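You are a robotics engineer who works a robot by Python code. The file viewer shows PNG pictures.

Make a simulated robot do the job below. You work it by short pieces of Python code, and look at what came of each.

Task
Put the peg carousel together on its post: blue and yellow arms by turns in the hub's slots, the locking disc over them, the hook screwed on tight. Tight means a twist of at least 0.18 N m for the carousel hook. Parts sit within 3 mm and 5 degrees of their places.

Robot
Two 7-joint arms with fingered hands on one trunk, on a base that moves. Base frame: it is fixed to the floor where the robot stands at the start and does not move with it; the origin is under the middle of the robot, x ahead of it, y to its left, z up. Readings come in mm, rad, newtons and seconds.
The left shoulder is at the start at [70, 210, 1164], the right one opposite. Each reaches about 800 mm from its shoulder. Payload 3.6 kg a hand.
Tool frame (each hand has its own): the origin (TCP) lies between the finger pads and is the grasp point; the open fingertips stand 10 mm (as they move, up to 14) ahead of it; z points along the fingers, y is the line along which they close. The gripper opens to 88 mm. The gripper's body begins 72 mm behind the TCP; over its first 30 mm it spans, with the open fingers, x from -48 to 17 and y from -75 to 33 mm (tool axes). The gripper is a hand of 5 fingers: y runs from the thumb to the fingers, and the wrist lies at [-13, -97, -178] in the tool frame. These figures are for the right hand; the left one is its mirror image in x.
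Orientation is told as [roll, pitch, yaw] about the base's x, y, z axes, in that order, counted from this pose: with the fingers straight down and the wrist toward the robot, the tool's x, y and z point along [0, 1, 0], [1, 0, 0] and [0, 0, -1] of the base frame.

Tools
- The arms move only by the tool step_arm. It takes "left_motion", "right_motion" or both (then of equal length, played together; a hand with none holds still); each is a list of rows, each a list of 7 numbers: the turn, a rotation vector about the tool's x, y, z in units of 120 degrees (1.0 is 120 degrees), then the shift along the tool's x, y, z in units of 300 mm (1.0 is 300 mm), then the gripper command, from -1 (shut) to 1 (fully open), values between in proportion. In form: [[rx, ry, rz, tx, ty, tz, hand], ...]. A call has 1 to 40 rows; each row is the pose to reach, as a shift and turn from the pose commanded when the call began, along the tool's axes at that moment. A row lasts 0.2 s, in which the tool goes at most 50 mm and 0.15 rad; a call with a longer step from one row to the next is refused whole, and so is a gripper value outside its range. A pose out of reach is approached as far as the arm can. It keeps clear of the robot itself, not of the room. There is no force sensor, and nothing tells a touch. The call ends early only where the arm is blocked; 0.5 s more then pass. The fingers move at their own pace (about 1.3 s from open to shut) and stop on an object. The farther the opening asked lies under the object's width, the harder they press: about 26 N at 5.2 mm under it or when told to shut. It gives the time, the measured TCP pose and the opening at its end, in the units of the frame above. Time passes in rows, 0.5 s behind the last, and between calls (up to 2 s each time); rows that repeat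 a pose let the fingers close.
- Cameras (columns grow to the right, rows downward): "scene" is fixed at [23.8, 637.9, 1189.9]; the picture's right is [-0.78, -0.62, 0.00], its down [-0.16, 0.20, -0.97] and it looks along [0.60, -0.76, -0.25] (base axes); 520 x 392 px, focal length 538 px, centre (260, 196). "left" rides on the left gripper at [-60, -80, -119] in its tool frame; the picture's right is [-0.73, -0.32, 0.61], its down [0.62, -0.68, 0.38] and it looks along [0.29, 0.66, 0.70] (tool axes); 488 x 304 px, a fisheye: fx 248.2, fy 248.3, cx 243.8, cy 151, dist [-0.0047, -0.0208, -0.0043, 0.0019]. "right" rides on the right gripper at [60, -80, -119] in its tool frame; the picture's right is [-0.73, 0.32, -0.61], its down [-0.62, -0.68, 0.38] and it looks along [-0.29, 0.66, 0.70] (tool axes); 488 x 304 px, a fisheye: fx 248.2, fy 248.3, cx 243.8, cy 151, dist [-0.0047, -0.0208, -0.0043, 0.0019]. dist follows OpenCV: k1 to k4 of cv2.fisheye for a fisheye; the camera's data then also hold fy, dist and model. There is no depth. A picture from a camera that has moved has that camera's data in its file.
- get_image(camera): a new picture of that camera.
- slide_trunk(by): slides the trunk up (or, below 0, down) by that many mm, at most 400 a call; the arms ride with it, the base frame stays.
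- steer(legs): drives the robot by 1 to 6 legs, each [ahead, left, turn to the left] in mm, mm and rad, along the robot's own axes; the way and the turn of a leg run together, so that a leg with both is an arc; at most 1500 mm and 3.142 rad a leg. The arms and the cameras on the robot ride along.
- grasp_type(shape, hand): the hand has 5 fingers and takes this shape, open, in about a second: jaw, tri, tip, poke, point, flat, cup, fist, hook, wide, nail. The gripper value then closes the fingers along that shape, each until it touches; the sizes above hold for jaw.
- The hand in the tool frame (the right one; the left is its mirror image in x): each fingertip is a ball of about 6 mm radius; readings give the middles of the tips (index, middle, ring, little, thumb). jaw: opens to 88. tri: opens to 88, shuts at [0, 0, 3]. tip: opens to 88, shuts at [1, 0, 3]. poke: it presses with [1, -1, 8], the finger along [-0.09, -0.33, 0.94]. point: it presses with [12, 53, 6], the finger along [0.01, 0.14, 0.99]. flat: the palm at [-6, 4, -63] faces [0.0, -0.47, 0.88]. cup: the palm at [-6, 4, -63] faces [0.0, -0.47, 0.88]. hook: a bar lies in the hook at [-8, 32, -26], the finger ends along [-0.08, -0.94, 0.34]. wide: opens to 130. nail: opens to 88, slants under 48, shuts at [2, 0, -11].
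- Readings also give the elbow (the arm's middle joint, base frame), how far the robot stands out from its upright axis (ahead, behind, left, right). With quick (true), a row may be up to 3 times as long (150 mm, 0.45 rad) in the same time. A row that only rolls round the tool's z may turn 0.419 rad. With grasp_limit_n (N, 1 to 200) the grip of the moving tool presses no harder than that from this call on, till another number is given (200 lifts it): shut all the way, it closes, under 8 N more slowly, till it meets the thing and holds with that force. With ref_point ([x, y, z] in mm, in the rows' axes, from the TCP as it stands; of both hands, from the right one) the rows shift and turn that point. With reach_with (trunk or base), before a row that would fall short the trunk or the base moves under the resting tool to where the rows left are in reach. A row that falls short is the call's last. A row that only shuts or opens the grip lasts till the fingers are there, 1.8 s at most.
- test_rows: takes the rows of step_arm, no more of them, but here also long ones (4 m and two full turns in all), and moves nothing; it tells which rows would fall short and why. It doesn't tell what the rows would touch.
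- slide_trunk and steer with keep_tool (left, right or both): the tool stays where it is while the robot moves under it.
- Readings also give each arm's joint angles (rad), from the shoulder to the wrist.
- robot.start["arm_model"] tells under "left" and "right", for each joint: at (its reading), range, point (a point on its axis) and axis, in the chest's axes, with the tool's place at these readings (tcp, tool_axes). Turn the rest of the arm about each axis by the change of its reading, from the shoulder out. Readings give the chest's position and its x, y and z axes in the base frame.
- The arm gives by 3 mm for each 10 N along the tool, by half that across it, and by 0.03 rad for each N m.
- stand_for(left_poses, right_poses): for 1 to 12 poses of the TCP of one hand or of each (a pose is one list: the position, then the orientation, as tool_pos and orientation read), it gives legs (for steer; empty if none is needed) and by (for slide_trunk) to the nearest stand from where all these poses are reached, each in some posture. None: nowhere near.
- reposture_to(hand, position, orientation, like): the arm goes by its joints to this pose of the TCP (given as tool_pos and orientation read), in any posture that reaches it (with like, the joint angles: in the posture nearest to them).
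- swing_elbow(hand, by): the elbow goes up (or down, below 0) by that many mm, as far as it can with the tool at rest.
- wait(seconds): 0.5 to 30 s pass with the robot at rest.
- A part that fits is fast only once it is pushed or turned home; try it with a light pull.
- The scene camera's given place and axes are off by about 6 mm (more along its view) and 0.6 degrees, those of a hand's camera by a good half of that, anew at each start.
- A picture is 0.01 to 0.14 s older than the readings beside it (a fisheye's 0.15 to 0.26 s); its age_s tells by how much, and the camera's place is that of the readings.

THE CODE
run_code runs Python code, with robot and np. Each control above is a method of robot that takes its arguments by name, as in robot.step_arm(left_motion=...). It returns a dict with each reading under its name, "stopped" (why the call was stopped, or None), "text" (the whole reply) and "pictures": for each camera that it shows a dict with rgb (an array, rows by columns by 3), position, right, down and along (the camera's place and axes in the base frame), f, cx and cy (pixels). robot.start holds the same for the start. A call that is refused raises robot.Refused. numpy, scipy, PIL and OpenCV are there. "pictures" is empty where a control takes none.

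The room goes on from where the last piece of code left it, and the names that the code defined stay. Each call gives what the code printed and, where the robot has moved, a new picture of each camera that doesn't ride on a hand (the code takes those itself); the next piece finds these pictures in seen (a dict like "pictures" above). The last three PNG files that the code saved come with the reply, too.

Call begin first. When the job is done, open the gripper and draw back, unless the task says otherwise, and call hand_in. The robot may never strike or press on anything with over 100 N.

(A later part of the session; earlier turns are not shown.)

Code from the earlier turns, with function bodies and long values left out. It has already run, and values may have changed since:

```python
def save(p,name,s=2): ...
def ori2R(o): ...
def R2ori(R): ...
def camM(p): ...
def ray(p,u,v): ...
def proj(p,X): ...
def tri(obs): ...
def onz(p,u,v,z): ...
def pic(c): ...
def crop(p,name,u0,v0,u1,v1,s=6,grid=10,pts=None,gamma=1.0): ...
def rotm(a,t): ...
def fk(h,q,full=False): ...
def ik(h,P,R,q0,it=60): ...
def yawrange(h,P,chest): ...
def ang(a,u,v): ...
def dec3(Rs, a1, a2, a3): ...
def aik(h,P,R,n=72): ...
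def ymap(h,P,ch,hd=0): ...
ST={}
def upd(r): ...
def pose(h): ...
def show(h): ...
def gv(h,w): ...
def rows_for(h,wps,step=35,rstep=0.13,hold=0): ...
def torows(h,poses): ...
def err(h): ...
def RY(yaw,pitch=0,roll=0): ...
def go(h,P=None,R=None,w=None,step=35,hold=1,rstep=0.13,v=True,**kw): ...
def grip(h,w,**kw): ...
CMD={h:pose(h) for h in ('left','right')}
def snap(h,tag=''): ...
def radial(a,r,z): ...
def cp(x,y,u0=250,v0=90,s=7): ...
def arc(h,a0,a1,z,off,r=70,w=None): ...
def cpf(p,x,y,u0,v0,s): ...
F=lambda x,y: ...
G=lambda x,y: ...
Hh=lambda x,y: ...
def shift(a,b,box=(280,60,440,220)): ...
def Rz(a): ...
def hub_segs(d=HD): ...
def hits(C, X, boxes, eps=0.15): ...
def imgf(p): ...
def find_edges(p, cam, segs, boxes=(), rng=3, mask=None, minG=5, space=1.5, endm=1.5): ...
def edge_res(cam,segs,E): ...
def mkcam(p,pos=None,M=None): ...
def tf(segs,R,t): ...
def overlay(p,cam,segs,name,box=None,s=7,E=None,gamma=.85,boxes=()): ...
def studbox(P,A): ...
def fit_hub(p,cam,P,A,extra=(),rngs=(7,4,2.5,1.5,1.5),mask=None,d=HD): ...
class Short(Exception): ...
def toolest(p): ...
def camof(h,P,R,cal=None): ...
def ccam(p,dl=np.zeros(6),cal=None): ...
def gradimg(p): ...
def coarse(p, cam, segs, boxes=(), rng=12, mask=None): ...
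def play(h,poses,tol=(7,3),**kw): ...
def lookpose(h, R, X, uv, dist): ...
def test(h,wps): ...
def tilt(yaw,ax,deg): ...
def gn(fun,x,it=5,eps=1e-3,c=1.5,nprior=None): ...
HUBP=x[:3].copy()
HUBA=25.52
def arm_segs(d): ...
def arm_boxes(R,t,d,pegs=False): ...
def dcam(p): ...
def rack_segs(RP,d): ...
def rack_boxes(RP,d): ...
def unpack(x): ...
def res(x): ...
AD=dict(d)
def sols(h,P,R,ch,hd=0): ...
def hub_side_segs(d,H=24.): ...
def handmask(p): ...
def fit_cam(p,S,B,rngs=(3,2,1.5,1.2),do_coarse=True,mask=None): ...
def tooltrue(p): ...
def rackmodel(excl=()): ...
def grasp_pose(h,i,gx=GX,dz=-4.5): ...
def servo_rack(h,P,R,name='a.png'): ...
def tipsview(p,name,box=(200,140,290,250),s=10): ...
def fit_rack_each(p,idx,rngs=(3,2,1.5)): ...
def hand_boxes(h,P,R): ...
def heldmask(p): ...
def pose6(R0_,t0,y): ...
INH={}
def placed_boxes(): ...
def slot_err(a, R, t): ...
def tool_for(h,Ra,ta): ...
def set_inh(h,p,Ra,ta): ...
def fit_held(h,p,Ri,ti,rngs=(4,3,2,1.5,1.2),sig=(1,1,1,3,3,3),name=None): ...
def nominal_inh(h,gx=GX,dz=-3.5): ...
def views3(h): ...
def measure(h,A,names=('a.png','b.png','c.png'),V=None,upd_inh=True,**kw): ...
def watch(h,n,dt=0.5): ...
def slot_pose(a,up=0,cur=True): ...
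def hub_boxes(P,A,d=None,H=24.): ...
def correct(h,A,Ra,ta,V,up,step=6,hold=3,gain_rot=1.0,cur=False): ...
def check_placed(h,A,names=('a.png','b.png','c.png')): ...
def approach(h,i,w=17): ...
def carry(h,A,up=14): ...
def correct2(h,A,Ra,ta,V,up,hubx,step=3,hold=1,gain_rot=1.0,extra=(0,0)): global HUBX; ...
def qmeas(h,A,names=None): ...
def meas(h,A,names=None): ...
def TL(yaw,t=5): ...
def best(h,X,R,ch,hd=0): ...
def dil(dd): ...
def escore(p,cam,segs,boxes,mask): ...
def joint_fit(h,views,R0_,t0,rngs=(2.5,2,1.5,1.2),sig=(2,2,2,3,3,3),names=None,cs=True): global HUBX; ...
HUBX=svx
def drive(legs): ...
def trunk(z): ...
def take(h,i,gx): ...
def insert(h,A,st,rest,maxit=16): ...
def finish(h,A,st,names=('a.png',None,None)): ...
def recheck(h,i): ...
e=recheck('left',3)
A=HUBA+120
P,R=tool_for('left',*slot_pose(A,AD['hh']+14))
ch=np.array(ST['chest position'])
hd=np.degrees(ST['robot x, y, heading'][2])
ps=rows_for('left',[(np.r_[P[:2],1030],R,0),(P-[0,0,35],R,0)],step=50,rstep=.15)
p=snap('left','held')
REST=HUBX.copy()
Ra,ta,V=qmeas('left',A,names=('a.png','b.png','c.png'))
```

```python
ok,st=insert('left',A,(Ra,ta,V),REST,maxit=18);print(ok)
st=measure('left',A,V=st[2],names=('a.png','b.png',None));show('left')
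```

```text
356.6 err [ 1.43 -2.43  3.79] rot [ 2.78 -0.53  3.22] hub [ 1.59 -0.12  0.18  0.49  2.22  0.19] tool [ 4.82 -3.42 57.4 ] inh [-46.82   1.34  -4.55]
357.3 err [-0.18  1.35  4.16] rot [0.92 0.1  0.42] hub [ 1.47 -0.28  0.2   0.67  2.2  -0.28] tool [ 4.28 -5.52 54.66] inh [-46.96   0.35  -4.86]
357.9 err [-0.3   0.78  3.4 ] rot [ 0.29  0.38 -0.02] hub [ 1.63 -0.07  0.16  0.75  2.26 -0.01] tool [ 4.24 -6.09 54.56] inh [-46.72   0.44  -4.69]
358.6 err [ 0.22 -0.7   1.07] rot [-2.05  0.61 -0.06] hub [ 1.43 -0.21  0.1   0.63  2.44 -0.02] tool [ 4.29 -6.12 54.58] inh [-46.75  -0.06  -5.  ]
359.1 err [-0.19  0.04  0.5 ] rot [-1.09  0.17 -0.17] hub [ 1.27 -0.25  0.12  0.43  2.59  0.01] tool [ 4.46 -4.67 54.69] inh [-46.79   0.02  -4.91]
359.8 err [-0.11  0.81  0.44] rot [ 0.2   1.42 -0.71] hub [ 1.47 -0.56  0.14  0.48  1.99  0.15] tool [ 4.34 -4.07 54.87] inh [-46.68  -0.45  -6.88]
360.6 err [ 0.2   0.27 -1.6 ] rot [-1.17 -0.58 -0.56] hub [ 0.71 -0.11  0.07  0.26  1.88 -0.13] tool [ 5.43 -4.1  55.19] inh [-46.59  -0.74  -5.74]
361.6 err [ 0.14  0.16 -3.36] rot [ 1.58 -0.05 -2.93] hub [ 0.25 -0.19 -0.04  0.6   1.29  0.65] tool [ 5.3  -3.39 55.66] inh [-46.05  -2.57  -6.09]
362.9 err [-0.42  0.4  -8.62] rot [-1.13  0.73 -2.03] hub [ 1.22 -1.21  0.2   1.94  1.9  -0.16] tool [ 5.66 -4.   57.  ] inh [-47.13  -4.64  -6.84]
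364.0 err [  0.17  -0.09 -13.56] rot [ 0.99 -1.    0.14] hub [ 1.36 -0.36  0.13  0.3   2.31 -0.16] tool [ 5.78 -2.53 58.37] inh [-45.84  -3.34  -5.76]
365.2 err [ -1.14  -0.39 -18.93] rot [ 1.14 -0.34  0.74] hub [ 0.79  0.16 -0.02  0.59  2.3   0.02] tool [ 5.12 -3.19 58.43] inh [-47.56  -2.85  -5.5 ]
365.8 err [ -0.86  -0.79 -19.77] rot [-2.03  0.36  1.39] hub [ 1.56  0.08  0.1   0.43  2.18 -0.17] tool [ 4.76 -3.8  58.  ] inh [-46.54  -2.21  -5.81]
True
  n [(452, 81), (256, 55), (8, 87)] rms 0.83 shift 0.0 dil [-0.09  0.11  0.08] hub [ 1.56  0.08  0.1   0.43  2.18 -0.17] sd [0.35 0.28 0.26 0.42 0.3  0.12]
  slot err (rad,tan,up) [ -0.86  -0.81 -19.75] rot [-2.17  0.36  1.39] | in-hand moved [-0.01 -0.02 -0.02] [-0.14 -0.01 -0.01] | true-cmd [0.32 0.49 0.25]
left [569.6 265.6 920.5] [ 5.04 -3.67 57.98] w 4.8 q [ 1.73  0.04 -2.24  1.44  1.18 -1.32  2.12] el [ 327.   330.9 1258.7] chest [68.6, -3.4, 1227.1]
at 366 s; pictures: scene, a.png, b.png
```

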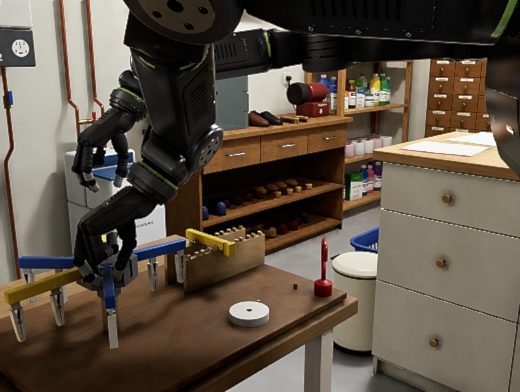

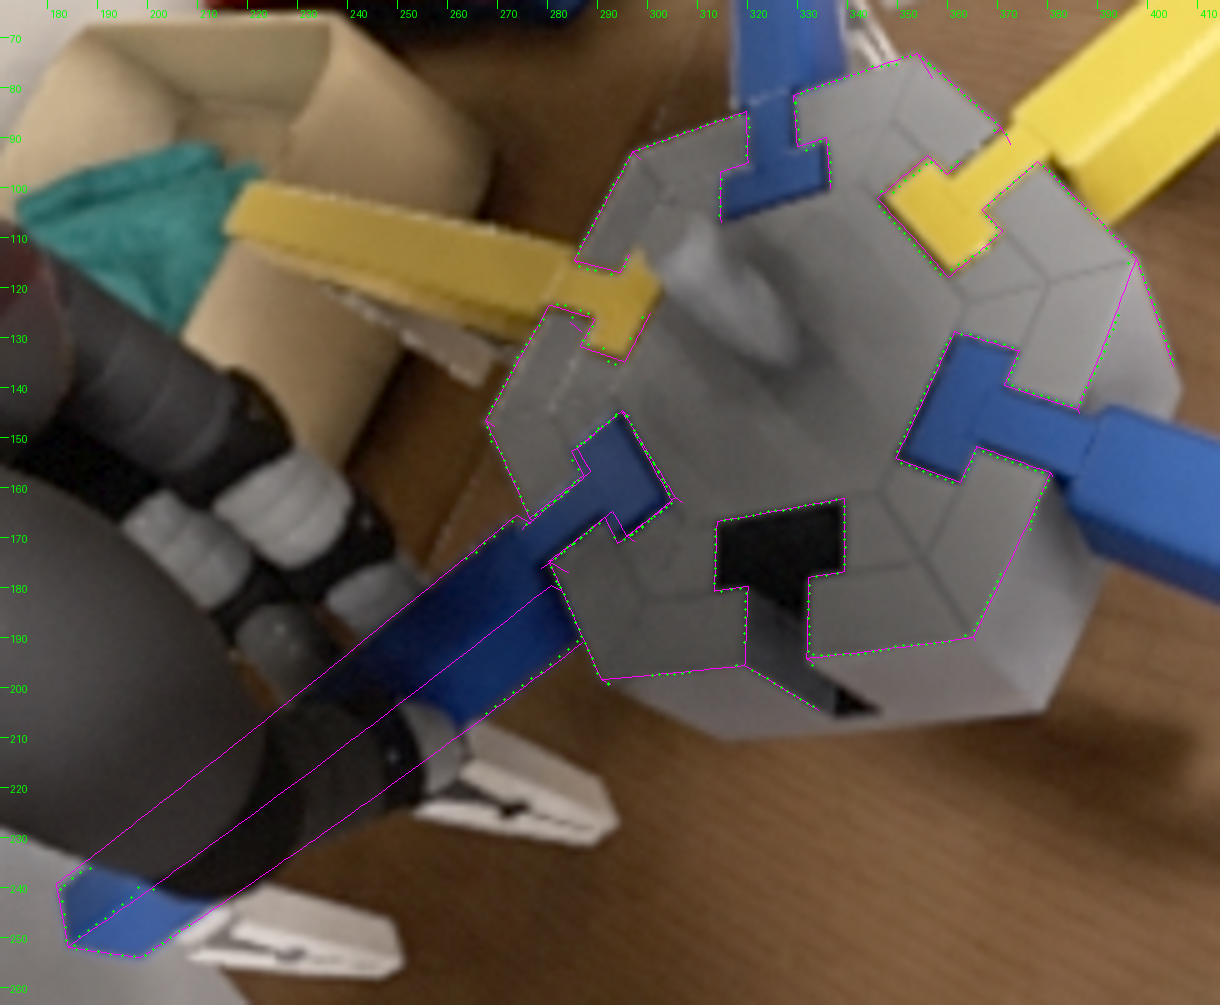

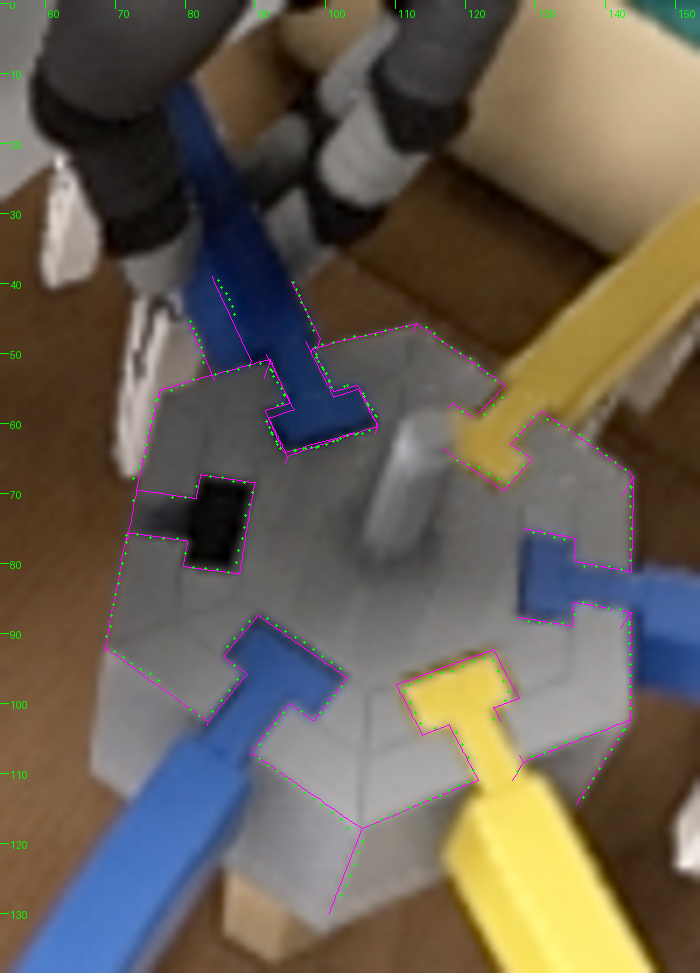

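```python
finish('left',A,st,names=('a.png',None,None))
go('left',CMD['left'][0]+[0,0,70],v=False);go('left',[500,400,1080],RY(-10));show('left')
go('right',[690,90,1040],RY(80),v=False)
Rl=RY(105)@rotm([0,1,0],np.radians(-10))
print(test('right',[(np.array([600,0,1080]),Rl)]))
go('right',[600,0,1080],Rl,hold=3);p=snap('right','room');c=ccam(p)
pt=[[24,638,0],[24,638,600],[24,638,1190],[350,700,0],[-200,700,0],[350,550,0],[100,900,0]]
print(proj(c,pt));crop(p,'b.png',0,0,488,304,s=3,grid=20,pts=proj(c,pt),gamma=.8)
```

```text
367.0 err [ -0.89  -0.29 -19.91] rot [-1.41  0.57  0.13] hub [1.34 0.36 0.08 0.51 2.3  0.  ] tool [ 5.06 -2.26 57.14] inh [-47.91  -2.51  -6.39]
  n [(354, 116), (259, 123), (79, 118)] rms 0.84 shift -1.5 dil [0.27 0.19 0.39] hub [ 1.18  0.25  0.07 -0.6   1.61  0.06] sd [0.3  0.23 0.23 0.33 0.24 0.08]
placed 145.52 [ -1.05  -0.92 -20.31] [-2.12  2.31 -0.02]
left at [ 500.2  398.3 1080.4] [  0.    -0.11 -10.08] err [ 0.2 -1.7  0.4] [-0.02 -0.11 -0.08] w 25.4
left [ 500.2  398.3 1080.4] [  0.    -0.11 -10.08] w 25.4 q [ 2.04  0.92 -2.1   1.8   1.64 -0.74  0.29] el [ 123.8  500.9 1311.4] chest [67.0, -1.0, 1227.2]
every row is in reach
right fingertips at the last pose, as now bent (base frame): [[588.0, 18.0, 1077.0], [601.0, 22.0, 1080.0], [613.0, -1.0, 1131.0], [621.0, 0.0, 1138.0], [605.0, -18.0, 1080.0]]
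right at [ 598.3    1.4 1080.9] [ -9.97   0.11 105.02] err [-1.7  1.4  0.9] [-0.12 -0.    0.02] w 26.6
[[ 106.6    65.93]
 [ 159.42   -8.63]
 [ 273.79 -107.02]
 [ 141.33  109.36]
 [ 100.52   34.22]
 [ 120.92  120.37]
 [ 146.13   63.94]]
at 379 s; pictures: scene, a.png, b.png
```

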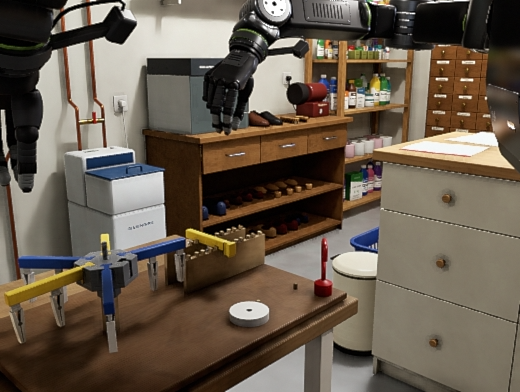

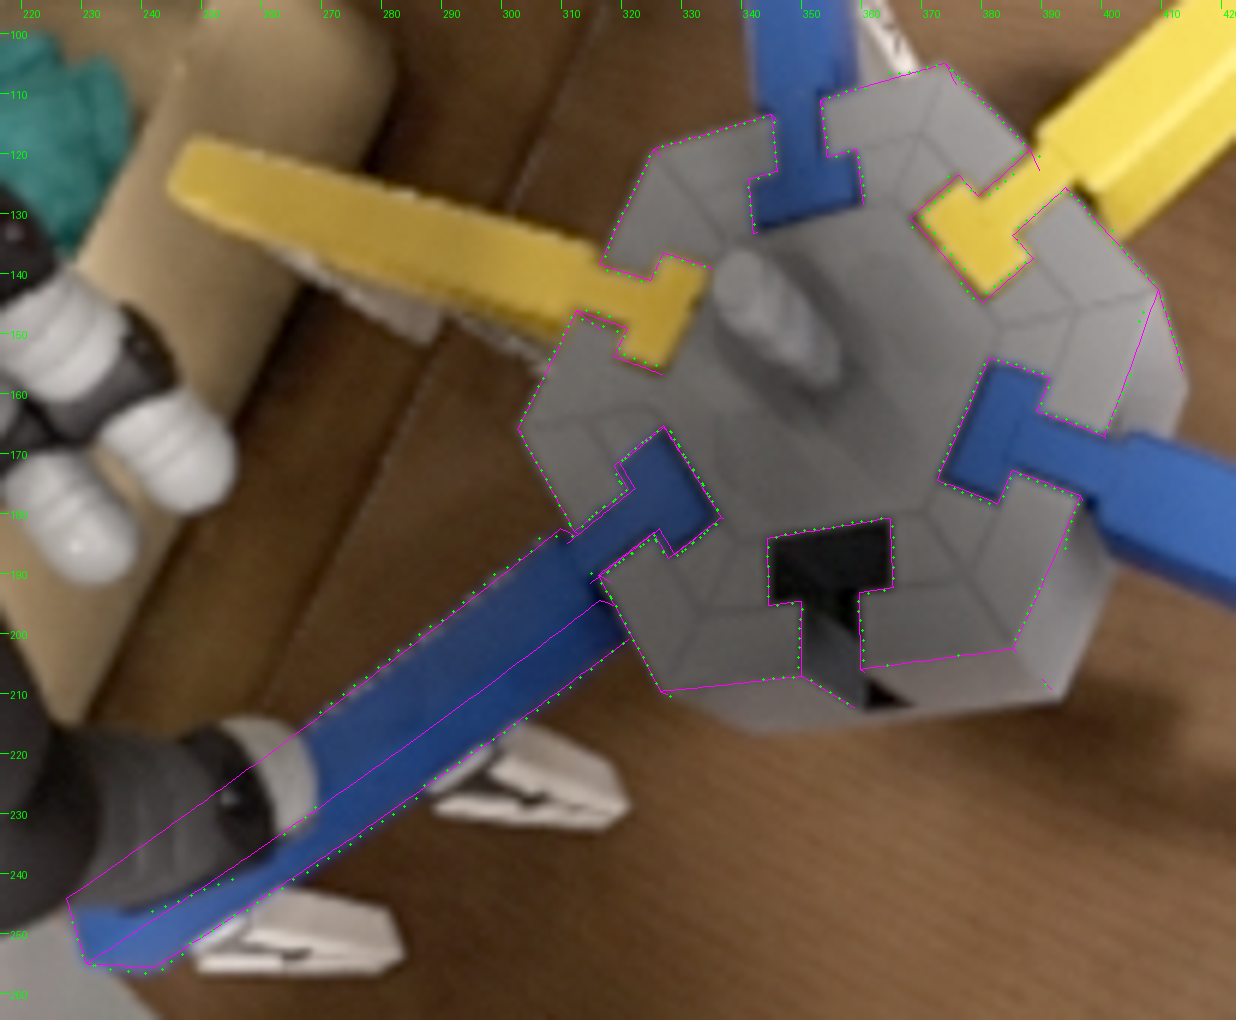

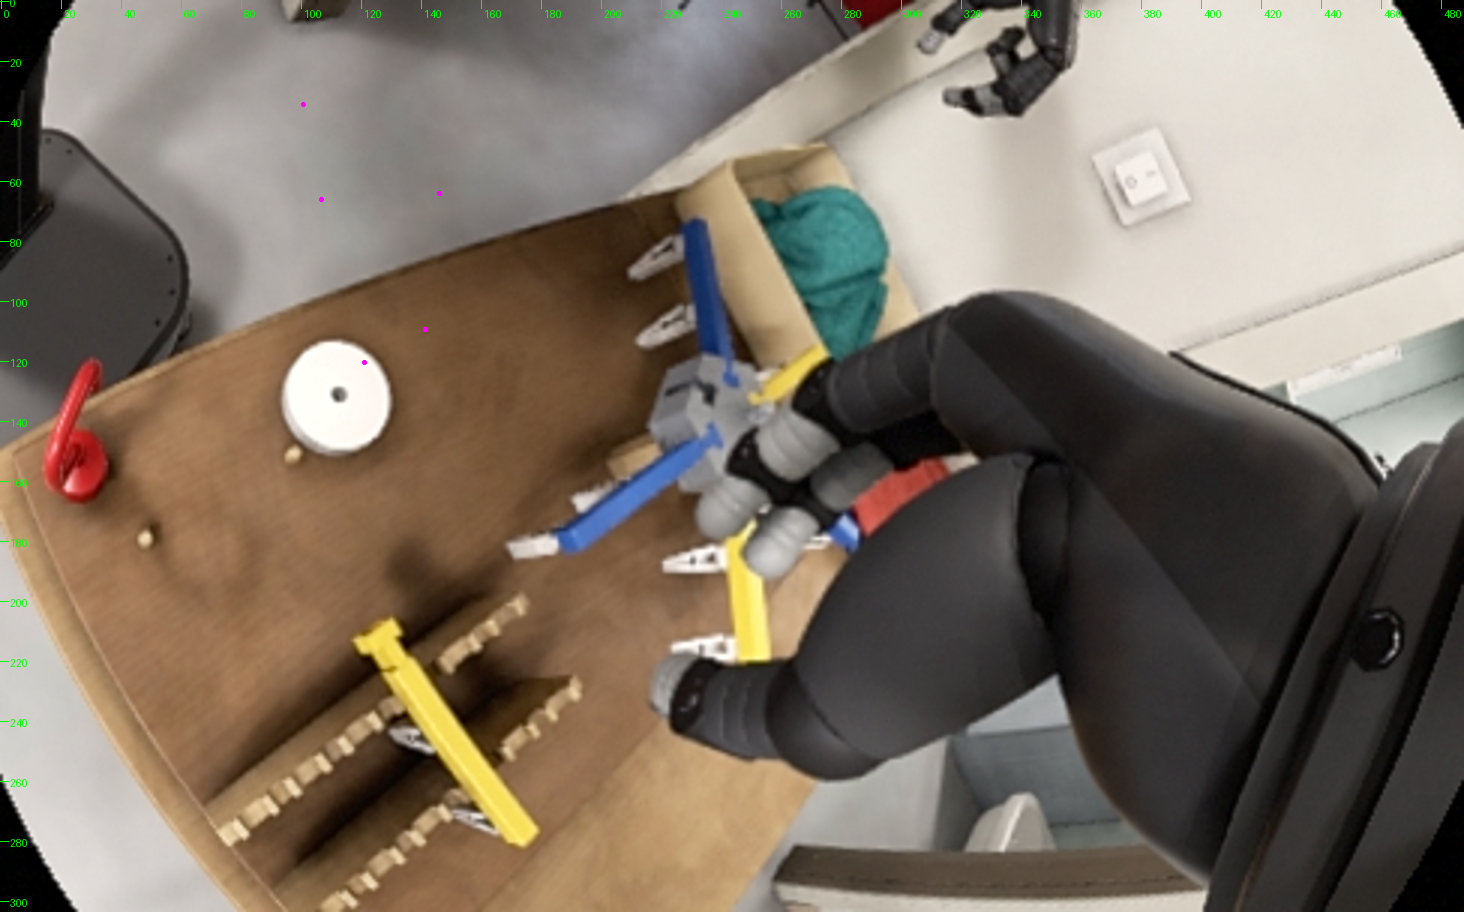

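```python
for u,v in [(210,63),(240,40),(275,14),(100,8),(113,7),(280,13)]: print(u,v,onz(c,u,v,0))
e=approach('right',2);e=recheck('right',2)
```

```text
210 63 [ 251.04 1459.8     0.  ]
240 40 [ 125.86 2065.11    0.  ]
275 14 [-165.67 3388.86    0.  ]
100 8 [-413.6   784.21    0.  ]
113 7 [-400.43  884.87    0.  ]
280 13 [-183.86 3620.71    0.  ]
right at [637.3   0.2 904.2] [ 0.    0.29 85.6 ] err [-1.46 -0.7  -0.05] [-0.29  0.02 -0.02] w 16.6
rack shifts [0.03 0.24 0.  ] true-cmd [-1.41 -0.65  0.28]
right at [638.7   2.5 886.9] [ 0.    0.29 85.6 ] err [-1.52  0.71  0.93] [-0.29  0.02 -0.02] w 16.6
tcp in arm frame [48.78  0.05 -2.31] tips [[8.4, 13.9, 2.3], [-6.9, 14.4, 2.8], [-0.3, -15.0, 2.0]]
tcp in arm frame [48.24  0.31 -2.86]
at 385 s; pictures: scene, a.png
```

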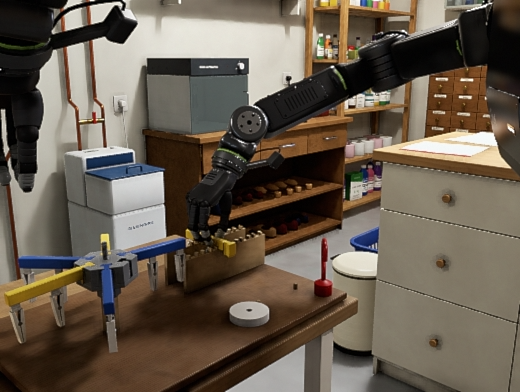

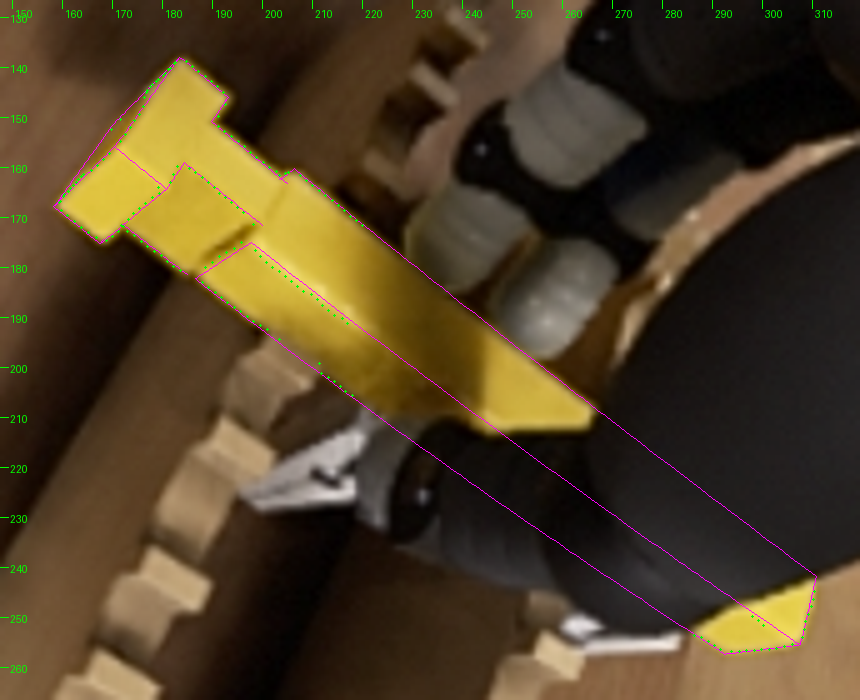

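```python
take('right',2,e[0])
go('right',[480,-60,1090],RY(85),hold=3);p2=snap('right','room');crop(p2,'a.png',0,0,488,304,s=3,grid=20,gamma=.8)
```

```text
right at [639.3   1.5 888. ] [ 0.    0.29 85.71] err [-0.92 -0.29  2.03] [-0.29  0.02  0.1 ] w 5.9
right at [ 639.5    3.  1021.8] [ 0.    0.29 85.6 ] err [-0.72  1.21  1.8 ] [-0.29  0.02 -0.02] w 5.0
  held: change [-0.47 -0.46  0.36  4.54 -0.36 -0.43] sd [0.04 0.12 0.17 0.27 0.1  0.08] n 290 rms 0.92
[[8.1, 7.3, 2.7], [-8.0, 7.8, 3.1], [-1.0, -10.3, 2.7]]
right at [ 479.8  -60.8 1090. ] [-0.06  0.   84.97] err [-0.2 -0.8  0. ] [-0.01 -0.06 -0.03] w 5.0
at 393 s; pictures: scene, b.png, a.png
```

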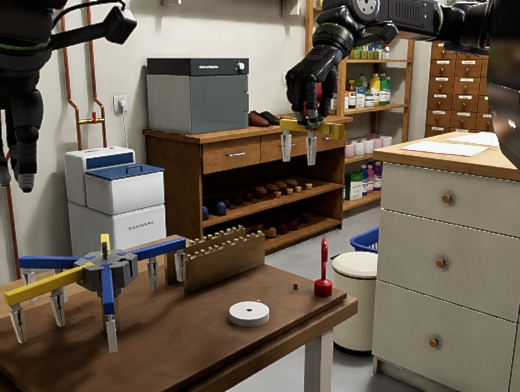

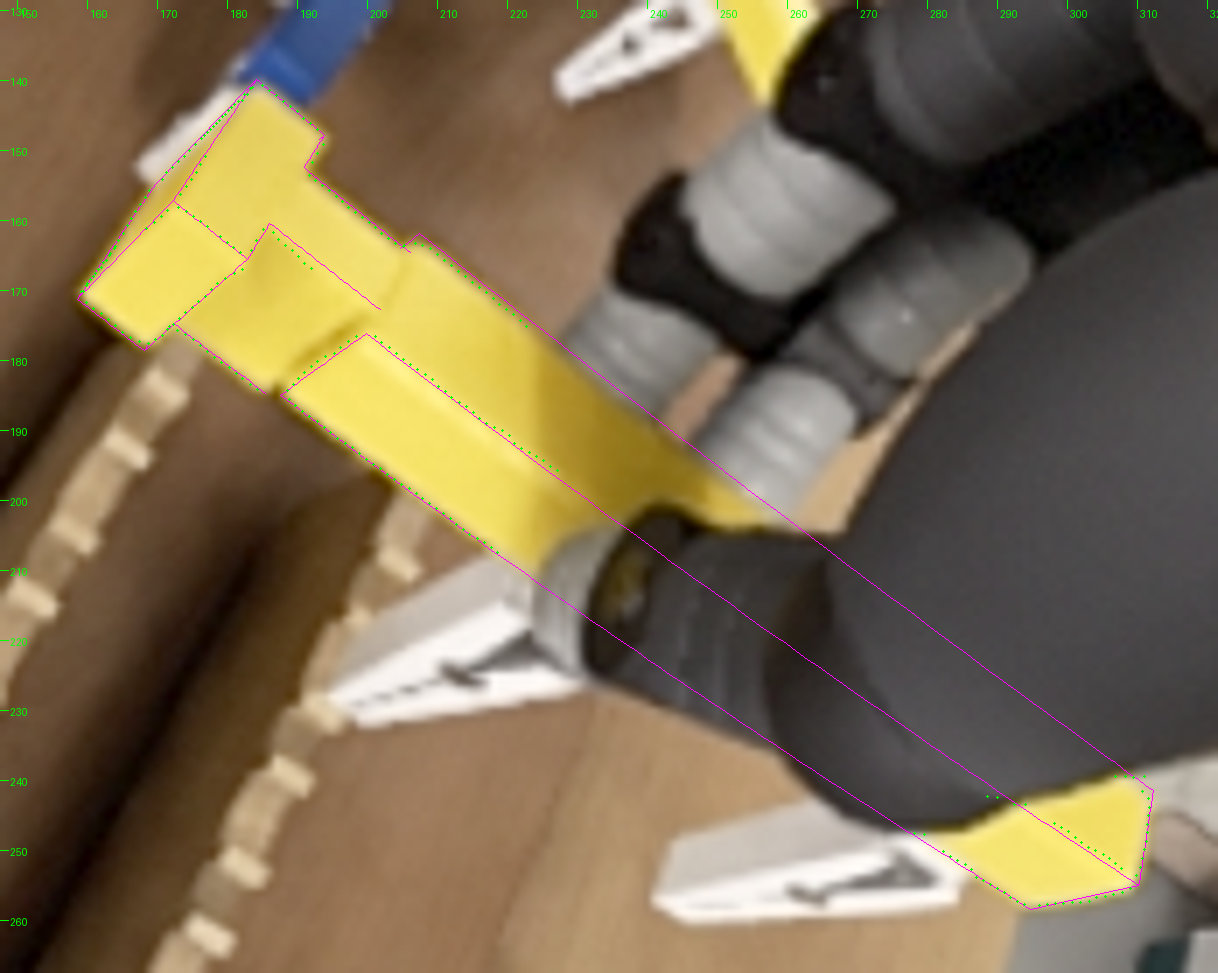

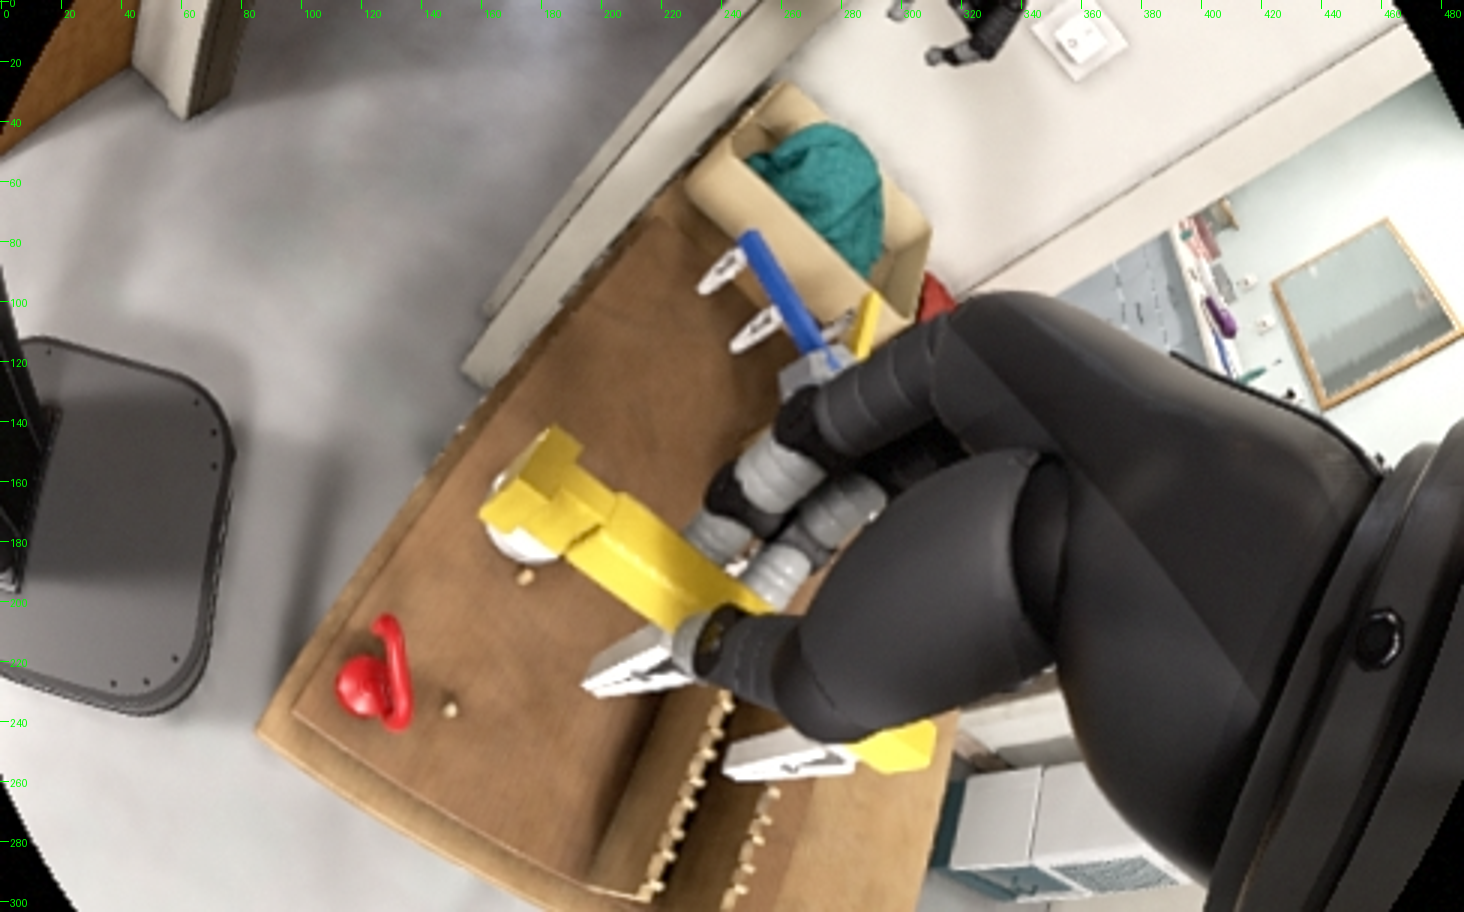

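```python
c2_=ccam(p2)
print('post foot',onz(c2_,153,123,0),onz(c2_,160,104,0),'other post',onz(c2_,62,39,0),onz(c2_,44,23,0),onz(c2_,2,50,0))
print('switch',tri([(c,380,60),(c2_,360,13)]))
p=snap('right','held');INH['right']=fit_held('right',p,*INH['right'],rngs=(5,4,3,2,1.5),sig=(1,2,.2,2,.5,3))
A=HUBA+180
P,R=tool_for('right',*slot_pose(A,0));print(P,np.degrees(R2ori(R)))
for hd in (0,-8,-15):
  for bx in (60,110):
    for cz in (1140,1200):
        print(hd,bx,cz,[(by,best('right',P,R,np.array([bx+4,by,cz]),hd),best('right',P+[0,0,100],R,np.array([bx+4,by,cz]),hd)) for by in (270,300,330,360,400,430)])
```

```text
post foot [404.75 694.22   0.  ] [370.32 837.46   0.  ] other post [-439.58  775.54    0.  ] [-671.38  784.49    0.  ] [-722.25  426.23    0.  ]
switch (array([ 653.13,  649.48, 1150.7 ]), [array([-0.1,  0. ]), array([ 0.1, -0. ])])
  held: change [-0.06 -0.32  0.07  0.04  0.25 -0.55] sd [0.04 0.12 0.17 0.25 0.1  0.07] n 290 rms 1.06
[561.72 199.78 919.96] [ -1.54  -4.45 -65.28]
0 60 1140 [(270, 0.08, 0.06), (300, 0.1, 0.08), (330, 0.07, 0.07), (360, 0.08, 0.05), (400, 0.06, 0.04), (430, 0.03, 0.01)]
0 60 1200 [(270, 0.08, 0.09), (300, 0.09, 0.08), (330, 0.08, 0.09), (360, 0.07, 0.06), (400, 0.05, 0.05), (430, 0.06, 0.04)]
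0 110 1140 [(270, 0.13, 0.12), (300, 0.1, 0.11), (330, 0.1, 0.09), (360, 0.08, 0.07), (400, 0.05, 0.04), (430, 0.01, 0.01)]
0 110 1200 [(270, 0.11, 0.13), (300, 0.09, 0.12), (330, 0.09, 0.09), (360, 0.06, 0.08), (400, 0.04, 0.04), (430, 0.02, 0.02)]
-8 60 1140 [(270, None, None), (300, None, None), (330, 0.12, 0.11), (360, 0.11, 0.11), (400, 0.1, 0.09), (430, 0.1, 0.09)]
-8 60 1200 [(270, None, None), (300, None, 0.0), (330, 0.12, 0.11), (360, 0.1, 0.12), (400, 0.1, 0.11), (430, 0.1, 0.09)]
-8 110 1140 [(270, None, None), (300, 0.04, 0.05), (330, 0.14, 0.15), (360, 0.12, 0.13), (400, 0.09, 0.1), (430, 0.09, 0.09)]
-8 110 1200 [(270, None, None), (300, 0.02, 0.06), (330, 0.11, 0.15), (360, 0.11, 0.14), (400, 0.09, 0.11), (430, 0.07, 0.09)]
-15 60 1140 [(270, None, None), (300, None, None), (330, None, None), (360, 0.09, 0.09), (400, 0.13, 0.14), (430, 0.14, 0.12)]
-15 60 1200 [(270, None, None), (300, None, None), (330, None, None), (360, 0.08, 0.11), (400, 0.12, 0.15), (430, 0.13, 0.13)]
-15 110 1140 [(270, None, None), (300, None, None), (330, 0.0, 0.02), (360, 0.14, 0.17), (400, 0.13, 0.16), (430, 0.13, 0.15)]
-15 110 1200 [(270, None, None), (300, None, None), (330, None, 0.02), (360, 0.11, 0.17), (400, 0.12, 0.16), (430, 0.11, 0.14)]
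at 393 s; pictures: none, as the robot has not moved
```

```python
drive([[0,0,-ST['robot x, y, heading'][2]]]);show('left');show('right')
bx,by,bh=ST['robot x, y, heading']
OBS=np.array([730,215,1000.])
rel=OBS-[120,275,0]+[bx,by,85]
go('right',[bx+400,by-300,1090],RY(20));show('right')
print(rel,test('left',[(rel,RY(-85))]))
go('left',rel,RY(-85));show('left');print(ST['stands out'])
```

```text
[63.1, 0.4, 0.01] [67.5, -3.4, 1232.6] [611.0, 267.0, 514.0, 581.0]
left [ 622.3  192.8 1081.5] [  0.    -0.06 -33.23] w 25.4 q [ 2.03  0.91 -2.1   1.8   1.63 -0.73  0.29] el [ 323.8  436.5 1312.3] chest [67.5, -3.4, 1232.6]
right [ 422.1 -220.5 1090.1] [-0.11  0.   61.54] w 5.1 q [ 1.71  1.54 -1.56  2.41  1.81 -1.03 -0.22] el [ 176.  -518.8 1240.3] chest [67.5, -3.4, 1232.6]
right at [ 463.2 -301.1 1088.9] [ 0.    0.17 19.94] err [ 0.1 -1.5 -1.1] [-0.06  0.16 -0.06] w 5.3
right [ 463.2 -301.1 1088.9] [ 0.    0.17 19.94] w 5.3 q [ 1.66  1.66 -1.52  2.39  1.4  -1.08  0.45] el [ 141.9 -521.9 1234.7] chest [66.7, -3.5, 1232.7]
[ 673.1  -59.6 1085. ] every row is in reach
left fingertips at the last pose, as now bent (base frame): [[668.0, -79.0, 1080.0], [683.0, -78.0, 1081.0], [694.0, -52.0, 1131.0], [704.0, -50.0, 1136.0], [672.0, -39.0, 1081.0]]
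left at [ 673.   -58.8 1080.2] [  0.    -0.17 -85.08] err [-0.1  0.8 -4.8] [-0.17 -0.01 -0.08] w 25.4
left [ 673.   -58.8 1080.2] [  0.    -0.17 -85.08] w 25.4 q [ 1.65  0.11 -1.63  0.86  2.14 -1.11 -0.86] el [ 441.   217.2 1256.1] chest [68.0, -5.0, 1232.7]
[667.0, 267.0, 282.0, 586.0]
at 399 s; pictures: scene
```

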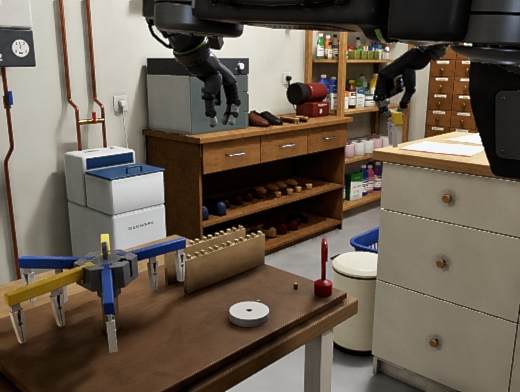

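```python
drive([[55,280,-0.005]]);show('left');show('right')
p=snap('right','held');INH['right']=fit_held('right',p,*INH['right'],rngs=(5,4,3,2,1.5),sig=(1,2,.2,2,.5,3))
P,R=tool_for('right',*slot_pose(A,AD['hh']+14));print(P,np.degrees(R2ori(R)))
ch=np.array(ST['chest position']);hd=np.degrees(ST['robot x, y, heading'][2])
print(sols('right',P,R,ch,hd),sols('right',P-[0,0,35],R,ch,hd))
ps=rows_for('right',[(np.r_[P[:2],1030],R,0),(P-[0,0,35],R,0)],step=30,rstep=.12)
print(len(ps),robot.test_rows(right_motion=torows('right',ps))['text'])
```

```text
[117.0, 269.7, 0.005] [121.0, 267.9, 1232.9] [666.0, 267.0, 282.0, 586.0]
left [ 725.7  208.2 1081.2] [  0.     0.11 -85.71] w 25.4 q [ 1.65  0.11 -1.64  0.86  2.14 -1.12 -0.85] el [ 494.6  485.3 1255.8] chest [121.0, 267.9, 1232.9]
right [ 514.3  -32.4 1088.4] [ 0.    0.17 19.65] w 4.3 q [ 1.66  1.66 -1.52  2.39  1.4  -1.08  0.45] el [ 186.6 -248.  1233.5] chest [121.0, 267.9, 1232.9]
  held: change [ 0.48  1.07 -0.01 -1.01  0.38  1.68] sd [0.04 0.12 0.17 0.23 0.1  0.07] n 294 rms 0.97
[562.34 199.68 954.07] [ -2.03  -3.38 -63.63]
['A m=0.11 q=[ 2.06 -0.13 -2.45  1.83  1.71 -1.27  2.78] el=[ 466.  116. 1355.]', 'B m=0.11 q=[ 2.06 -0.13 -2.45  1.83 -1.43  1.27 -0.36] el=[ 466.  116. 1355.]'] ['A m=0.11 q=[ 1.93 -0.11 -2.45  1.78  1.61 -1.31  2.83] el=[ 479.  112. 1320.]', 'B m=0.11 q=[ 1.93 -0.11 -2.45  1.78 -1.53  1.31 -0.31] el=[ 479.  112. 1320.]']
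17 every row is in reach
right fingertips at the last pose, as now bent (base frame): [[576.0, 199.0, 916.0], [560.0, 188.0, 917.0], [543.0, 198.0, 974.0], [534.0, 194.0, 979.0], [557.0, 209.0, 916.0]]
at 402 s; pictures: scene
```

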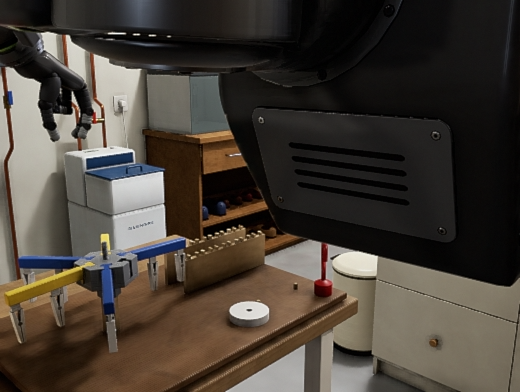

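```python
go('right',np.r_[P[:2],1020],R,step=30,rstep=.11);show('right')
go('right',P+[0,0,4],R,step=15,hold=2);show('right')
go('left',[732,205,1005],RY(-88),hold=3);show('left')
Ra,ta,V=meas('right',A,names=('a.png','b.png','c.png'))
```

```text
right at [ 562.5  199.9 1021. ] [ -1.78  -3.38 -63.77] err [0.16 0.22 1.  ] [ 0.12 -0.23 -0.12] w 4.1
right [ 562.5  199.9 1021. ] [ -1.78  -3.38 -63.77] w 4.1 q [ 2.18 -0.01 -2.32  1.9   1.76 -1.41  2.71] el [ 450.    86.1 1394.5] chest [122.4, 269.8, 1234.1]
right at [564.2 201.7 958.9] [ -1.78  -3.38 -63.77] err [1.86 2.02 0.83] [ 0.12 -0.23 -0.12] w 4.2
right [564.2 201.7 958.9] [ -1.78  -3.38 -63.77] w 4.2 q [ 2.   -0.03 -2.35  1.85  1.62 -1.41  2.8 ] el [ 475.4   88.3 1339.8] chest [121.5, 269.6, 1232.5]
left at [ 733.3  203.9 1005.7] [  0.06  -0.17 -88.18] err [ 1.3 -1.1  0.7] [-0.17 -0.06 -0.18] w 25.4
left [ 733.3  203.9 1005.7] [  0.06  -0.17 -88.18] w 25.4 q [ 1.5   0.02 -1.6   0.69  2.09 -1.1  -1.02] el [ 494.6  456.9 1208.9] chest [121.6, 269.4, 1232.5]
  n [(357, 164), (294, 168), (104, 196)] rms 0.89 shift 0.0 dil [-0.05  0.03  0.08] hub [ 1.01  0.35  0.15 -0.87  1.44  0.13] sd [0.27 0.22 0.16 0.24 0.13 0.1 ]
  slot err (rad,tan,up) [-2.51  1.61 18.26] rot [ 0.8  -0.38 -3.34] | in-hand moved [-0.02  0.23  0.49] [-0.5  -0.26  0.17] | true-cmd [0.98 2.19 0.26]
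at 410 s; pictures: scene, a.png, b.png, c.png
```

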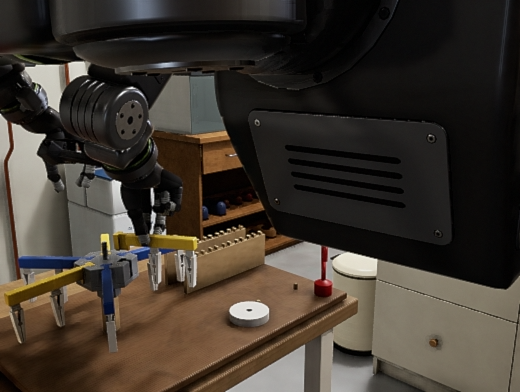

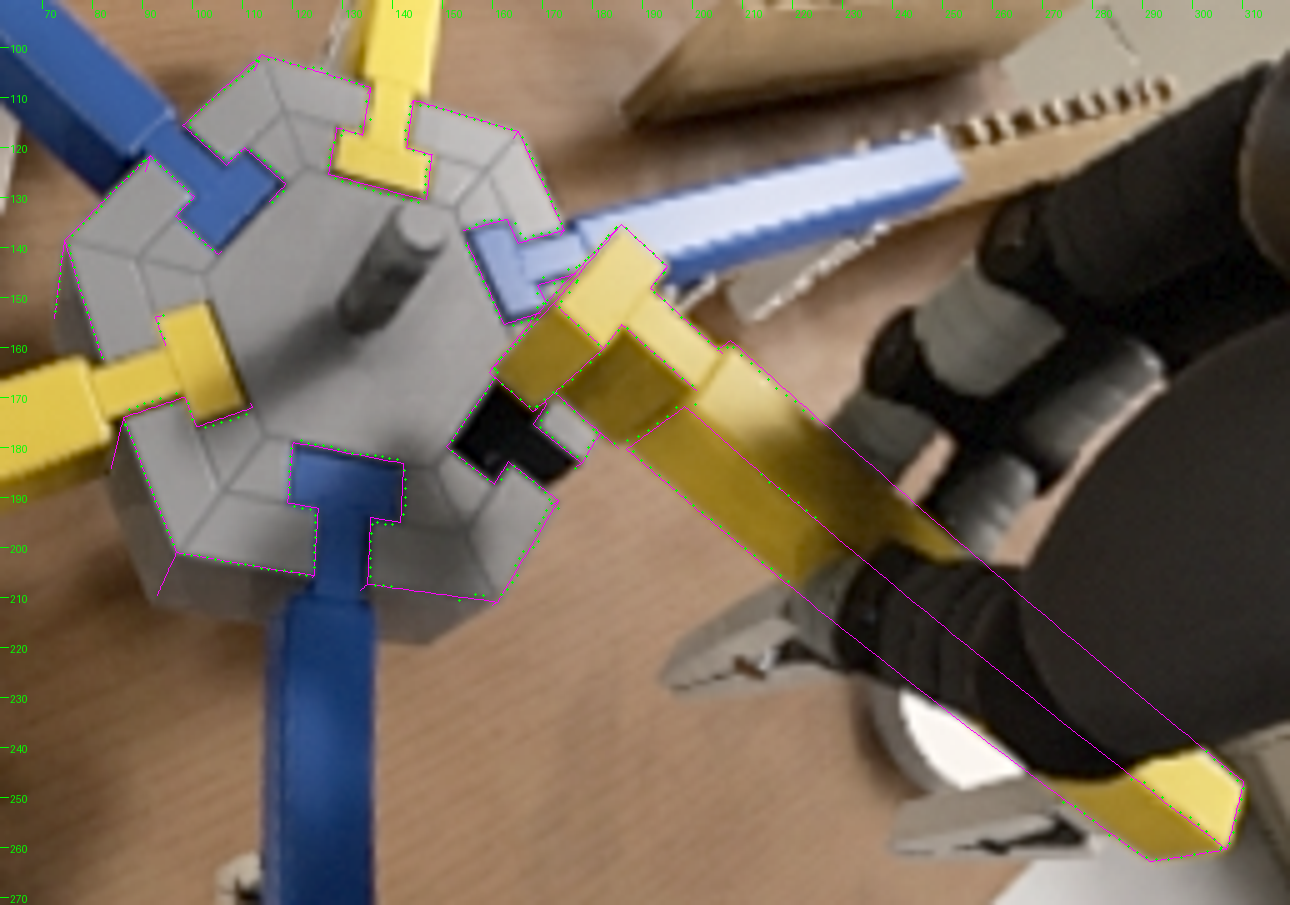

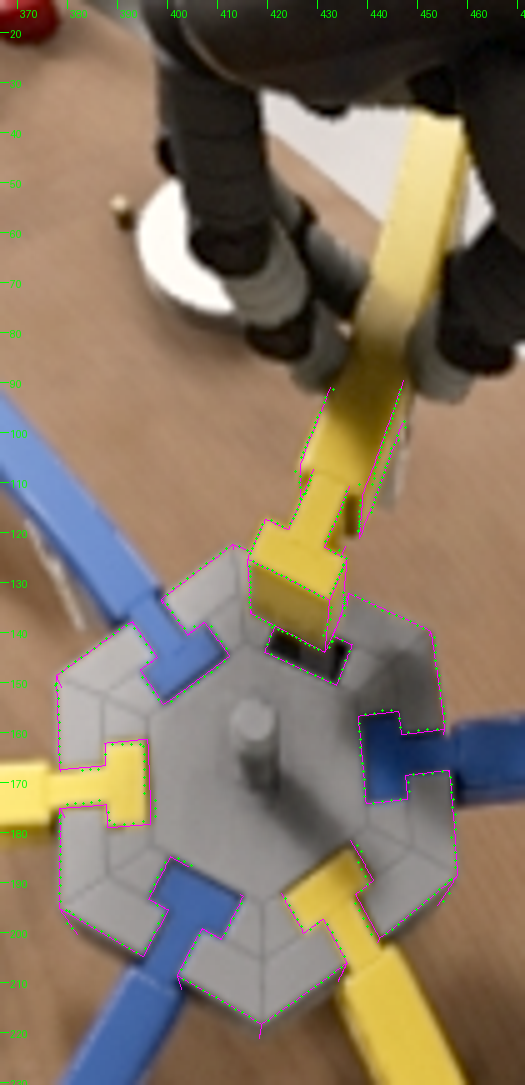

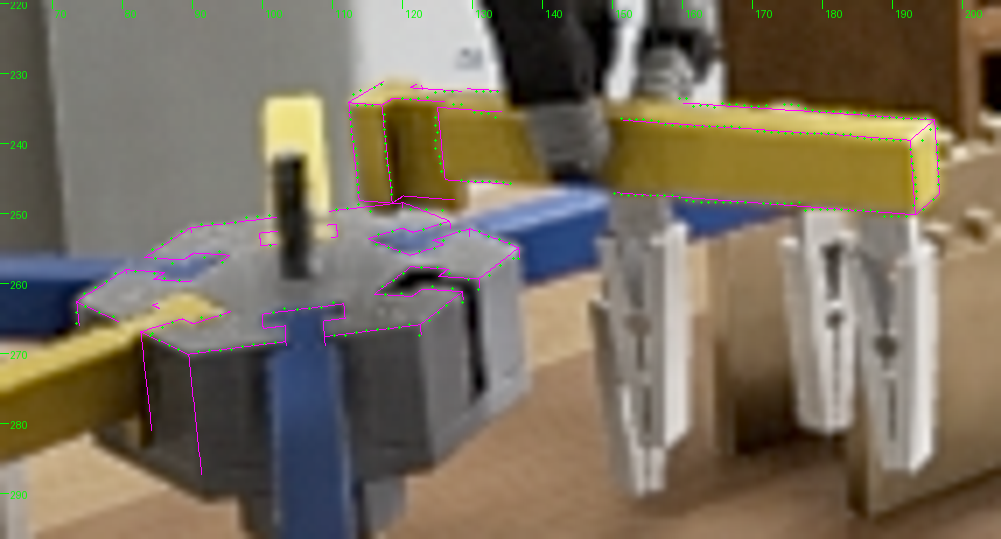

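```python
REST=HUBX.copy()
ok,st=insert('right',A,(Ra,ta,V),REST,maxit=18);print(ok)
st=measure('right',A,V=st[2],names=('a.png','b.png',None));show('right')
```

```text
410.9 err [1.47 1.3  4.56] rot [ 0.35 -0.23  0.33] hub [ 1.11  0.49  0.17 -0.86  1.43  0.03] tool [ -1.62  -2.5  -60.34] inh [48.78  2.7  -2.3 ]
412.0 err [ 0.14  0.12 -0.54] rot [-3.61 -2.88 -1.42] hub [ 1.06  0.34  0.15 -0.77  1.29  0.09] tool [ -1.43  -2.24 -60.54] inh [49.68  4.21  1.46]
412.9 err [-3.23 -0.97  2.04] rot [-3.94  0.84 -2.94] hub [ 0.67  0.18  0.09 -0.56  0.67  0.16] tool [  0.26  -4.88 -59.54] inh [50.78  5.59  0.59]
414.0 err [-0.03 -0.33 -0.81] rot [-4.57 -0.26 -2.14] hub [ 1.3   0.48  0.1  -0.8   1.37 -0.01] tool [ -1.18  -7.42 -57.29] inh [51.59  5.54  2.2 ]
414.7 err [-0.6  -0.69  0.46] rot [-0.26  0.45  1.43] hub [ 0.31  0.18  0.1  -0.51 -0.11 -0.14] tool [ -1.52 -10.58 -55.56] inh [51.31  4.05 -1.14]
415.7 err [0.02 0.03 0.07] rot [ 6.42 -0.25  1.93] hub [ 1.27  0.55  0.16 -1.02  1.22 -0.1 ] tool [ -2.92 -10.32 -56.12] inh [52.84  1.67 -1.1 ]
416.7 err [-0.42  1.57  0.  ] rot [3.95 0.65 0.66] hub [ 0.25 -0.78  0.08  0.23 -0.03  1.07] tool [ -2.22  -5.75 -57.54] inh [50.93  3.03 -2.11]
stuck
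False
  n [(371, 77), (286, 134), (114, 195)] rms 1.03 shift -1.0 dil [-0.11  0.08  0.02] hub [ 0.16 -0.88  0.15  0.17  0.02  1.06] sd [0.27 0.23 0.18 0.32 0.2  0.16]
  slot err (rad,tan,up) [-0.84  1.54  2.4 ] rot [4.14 2.22 0.32] | in-hand moved [-0.2   0.15 -2.48] [-0.33  1.48  0.5 ] | true-cmd [ 0.45 -0.58  0.17]
right [559.4 195.  939.3] [ -2.06  -5.73 -57.75] w 4.8 q [ 1.96 -0.06 -2.39  1.89  1.51 -1.4   2.82] el [ 477.1   97.3 1327.9] chest [121.6, 268.8, 1232.5]
at 417 s; pictures: scene, a.png, b.png
```

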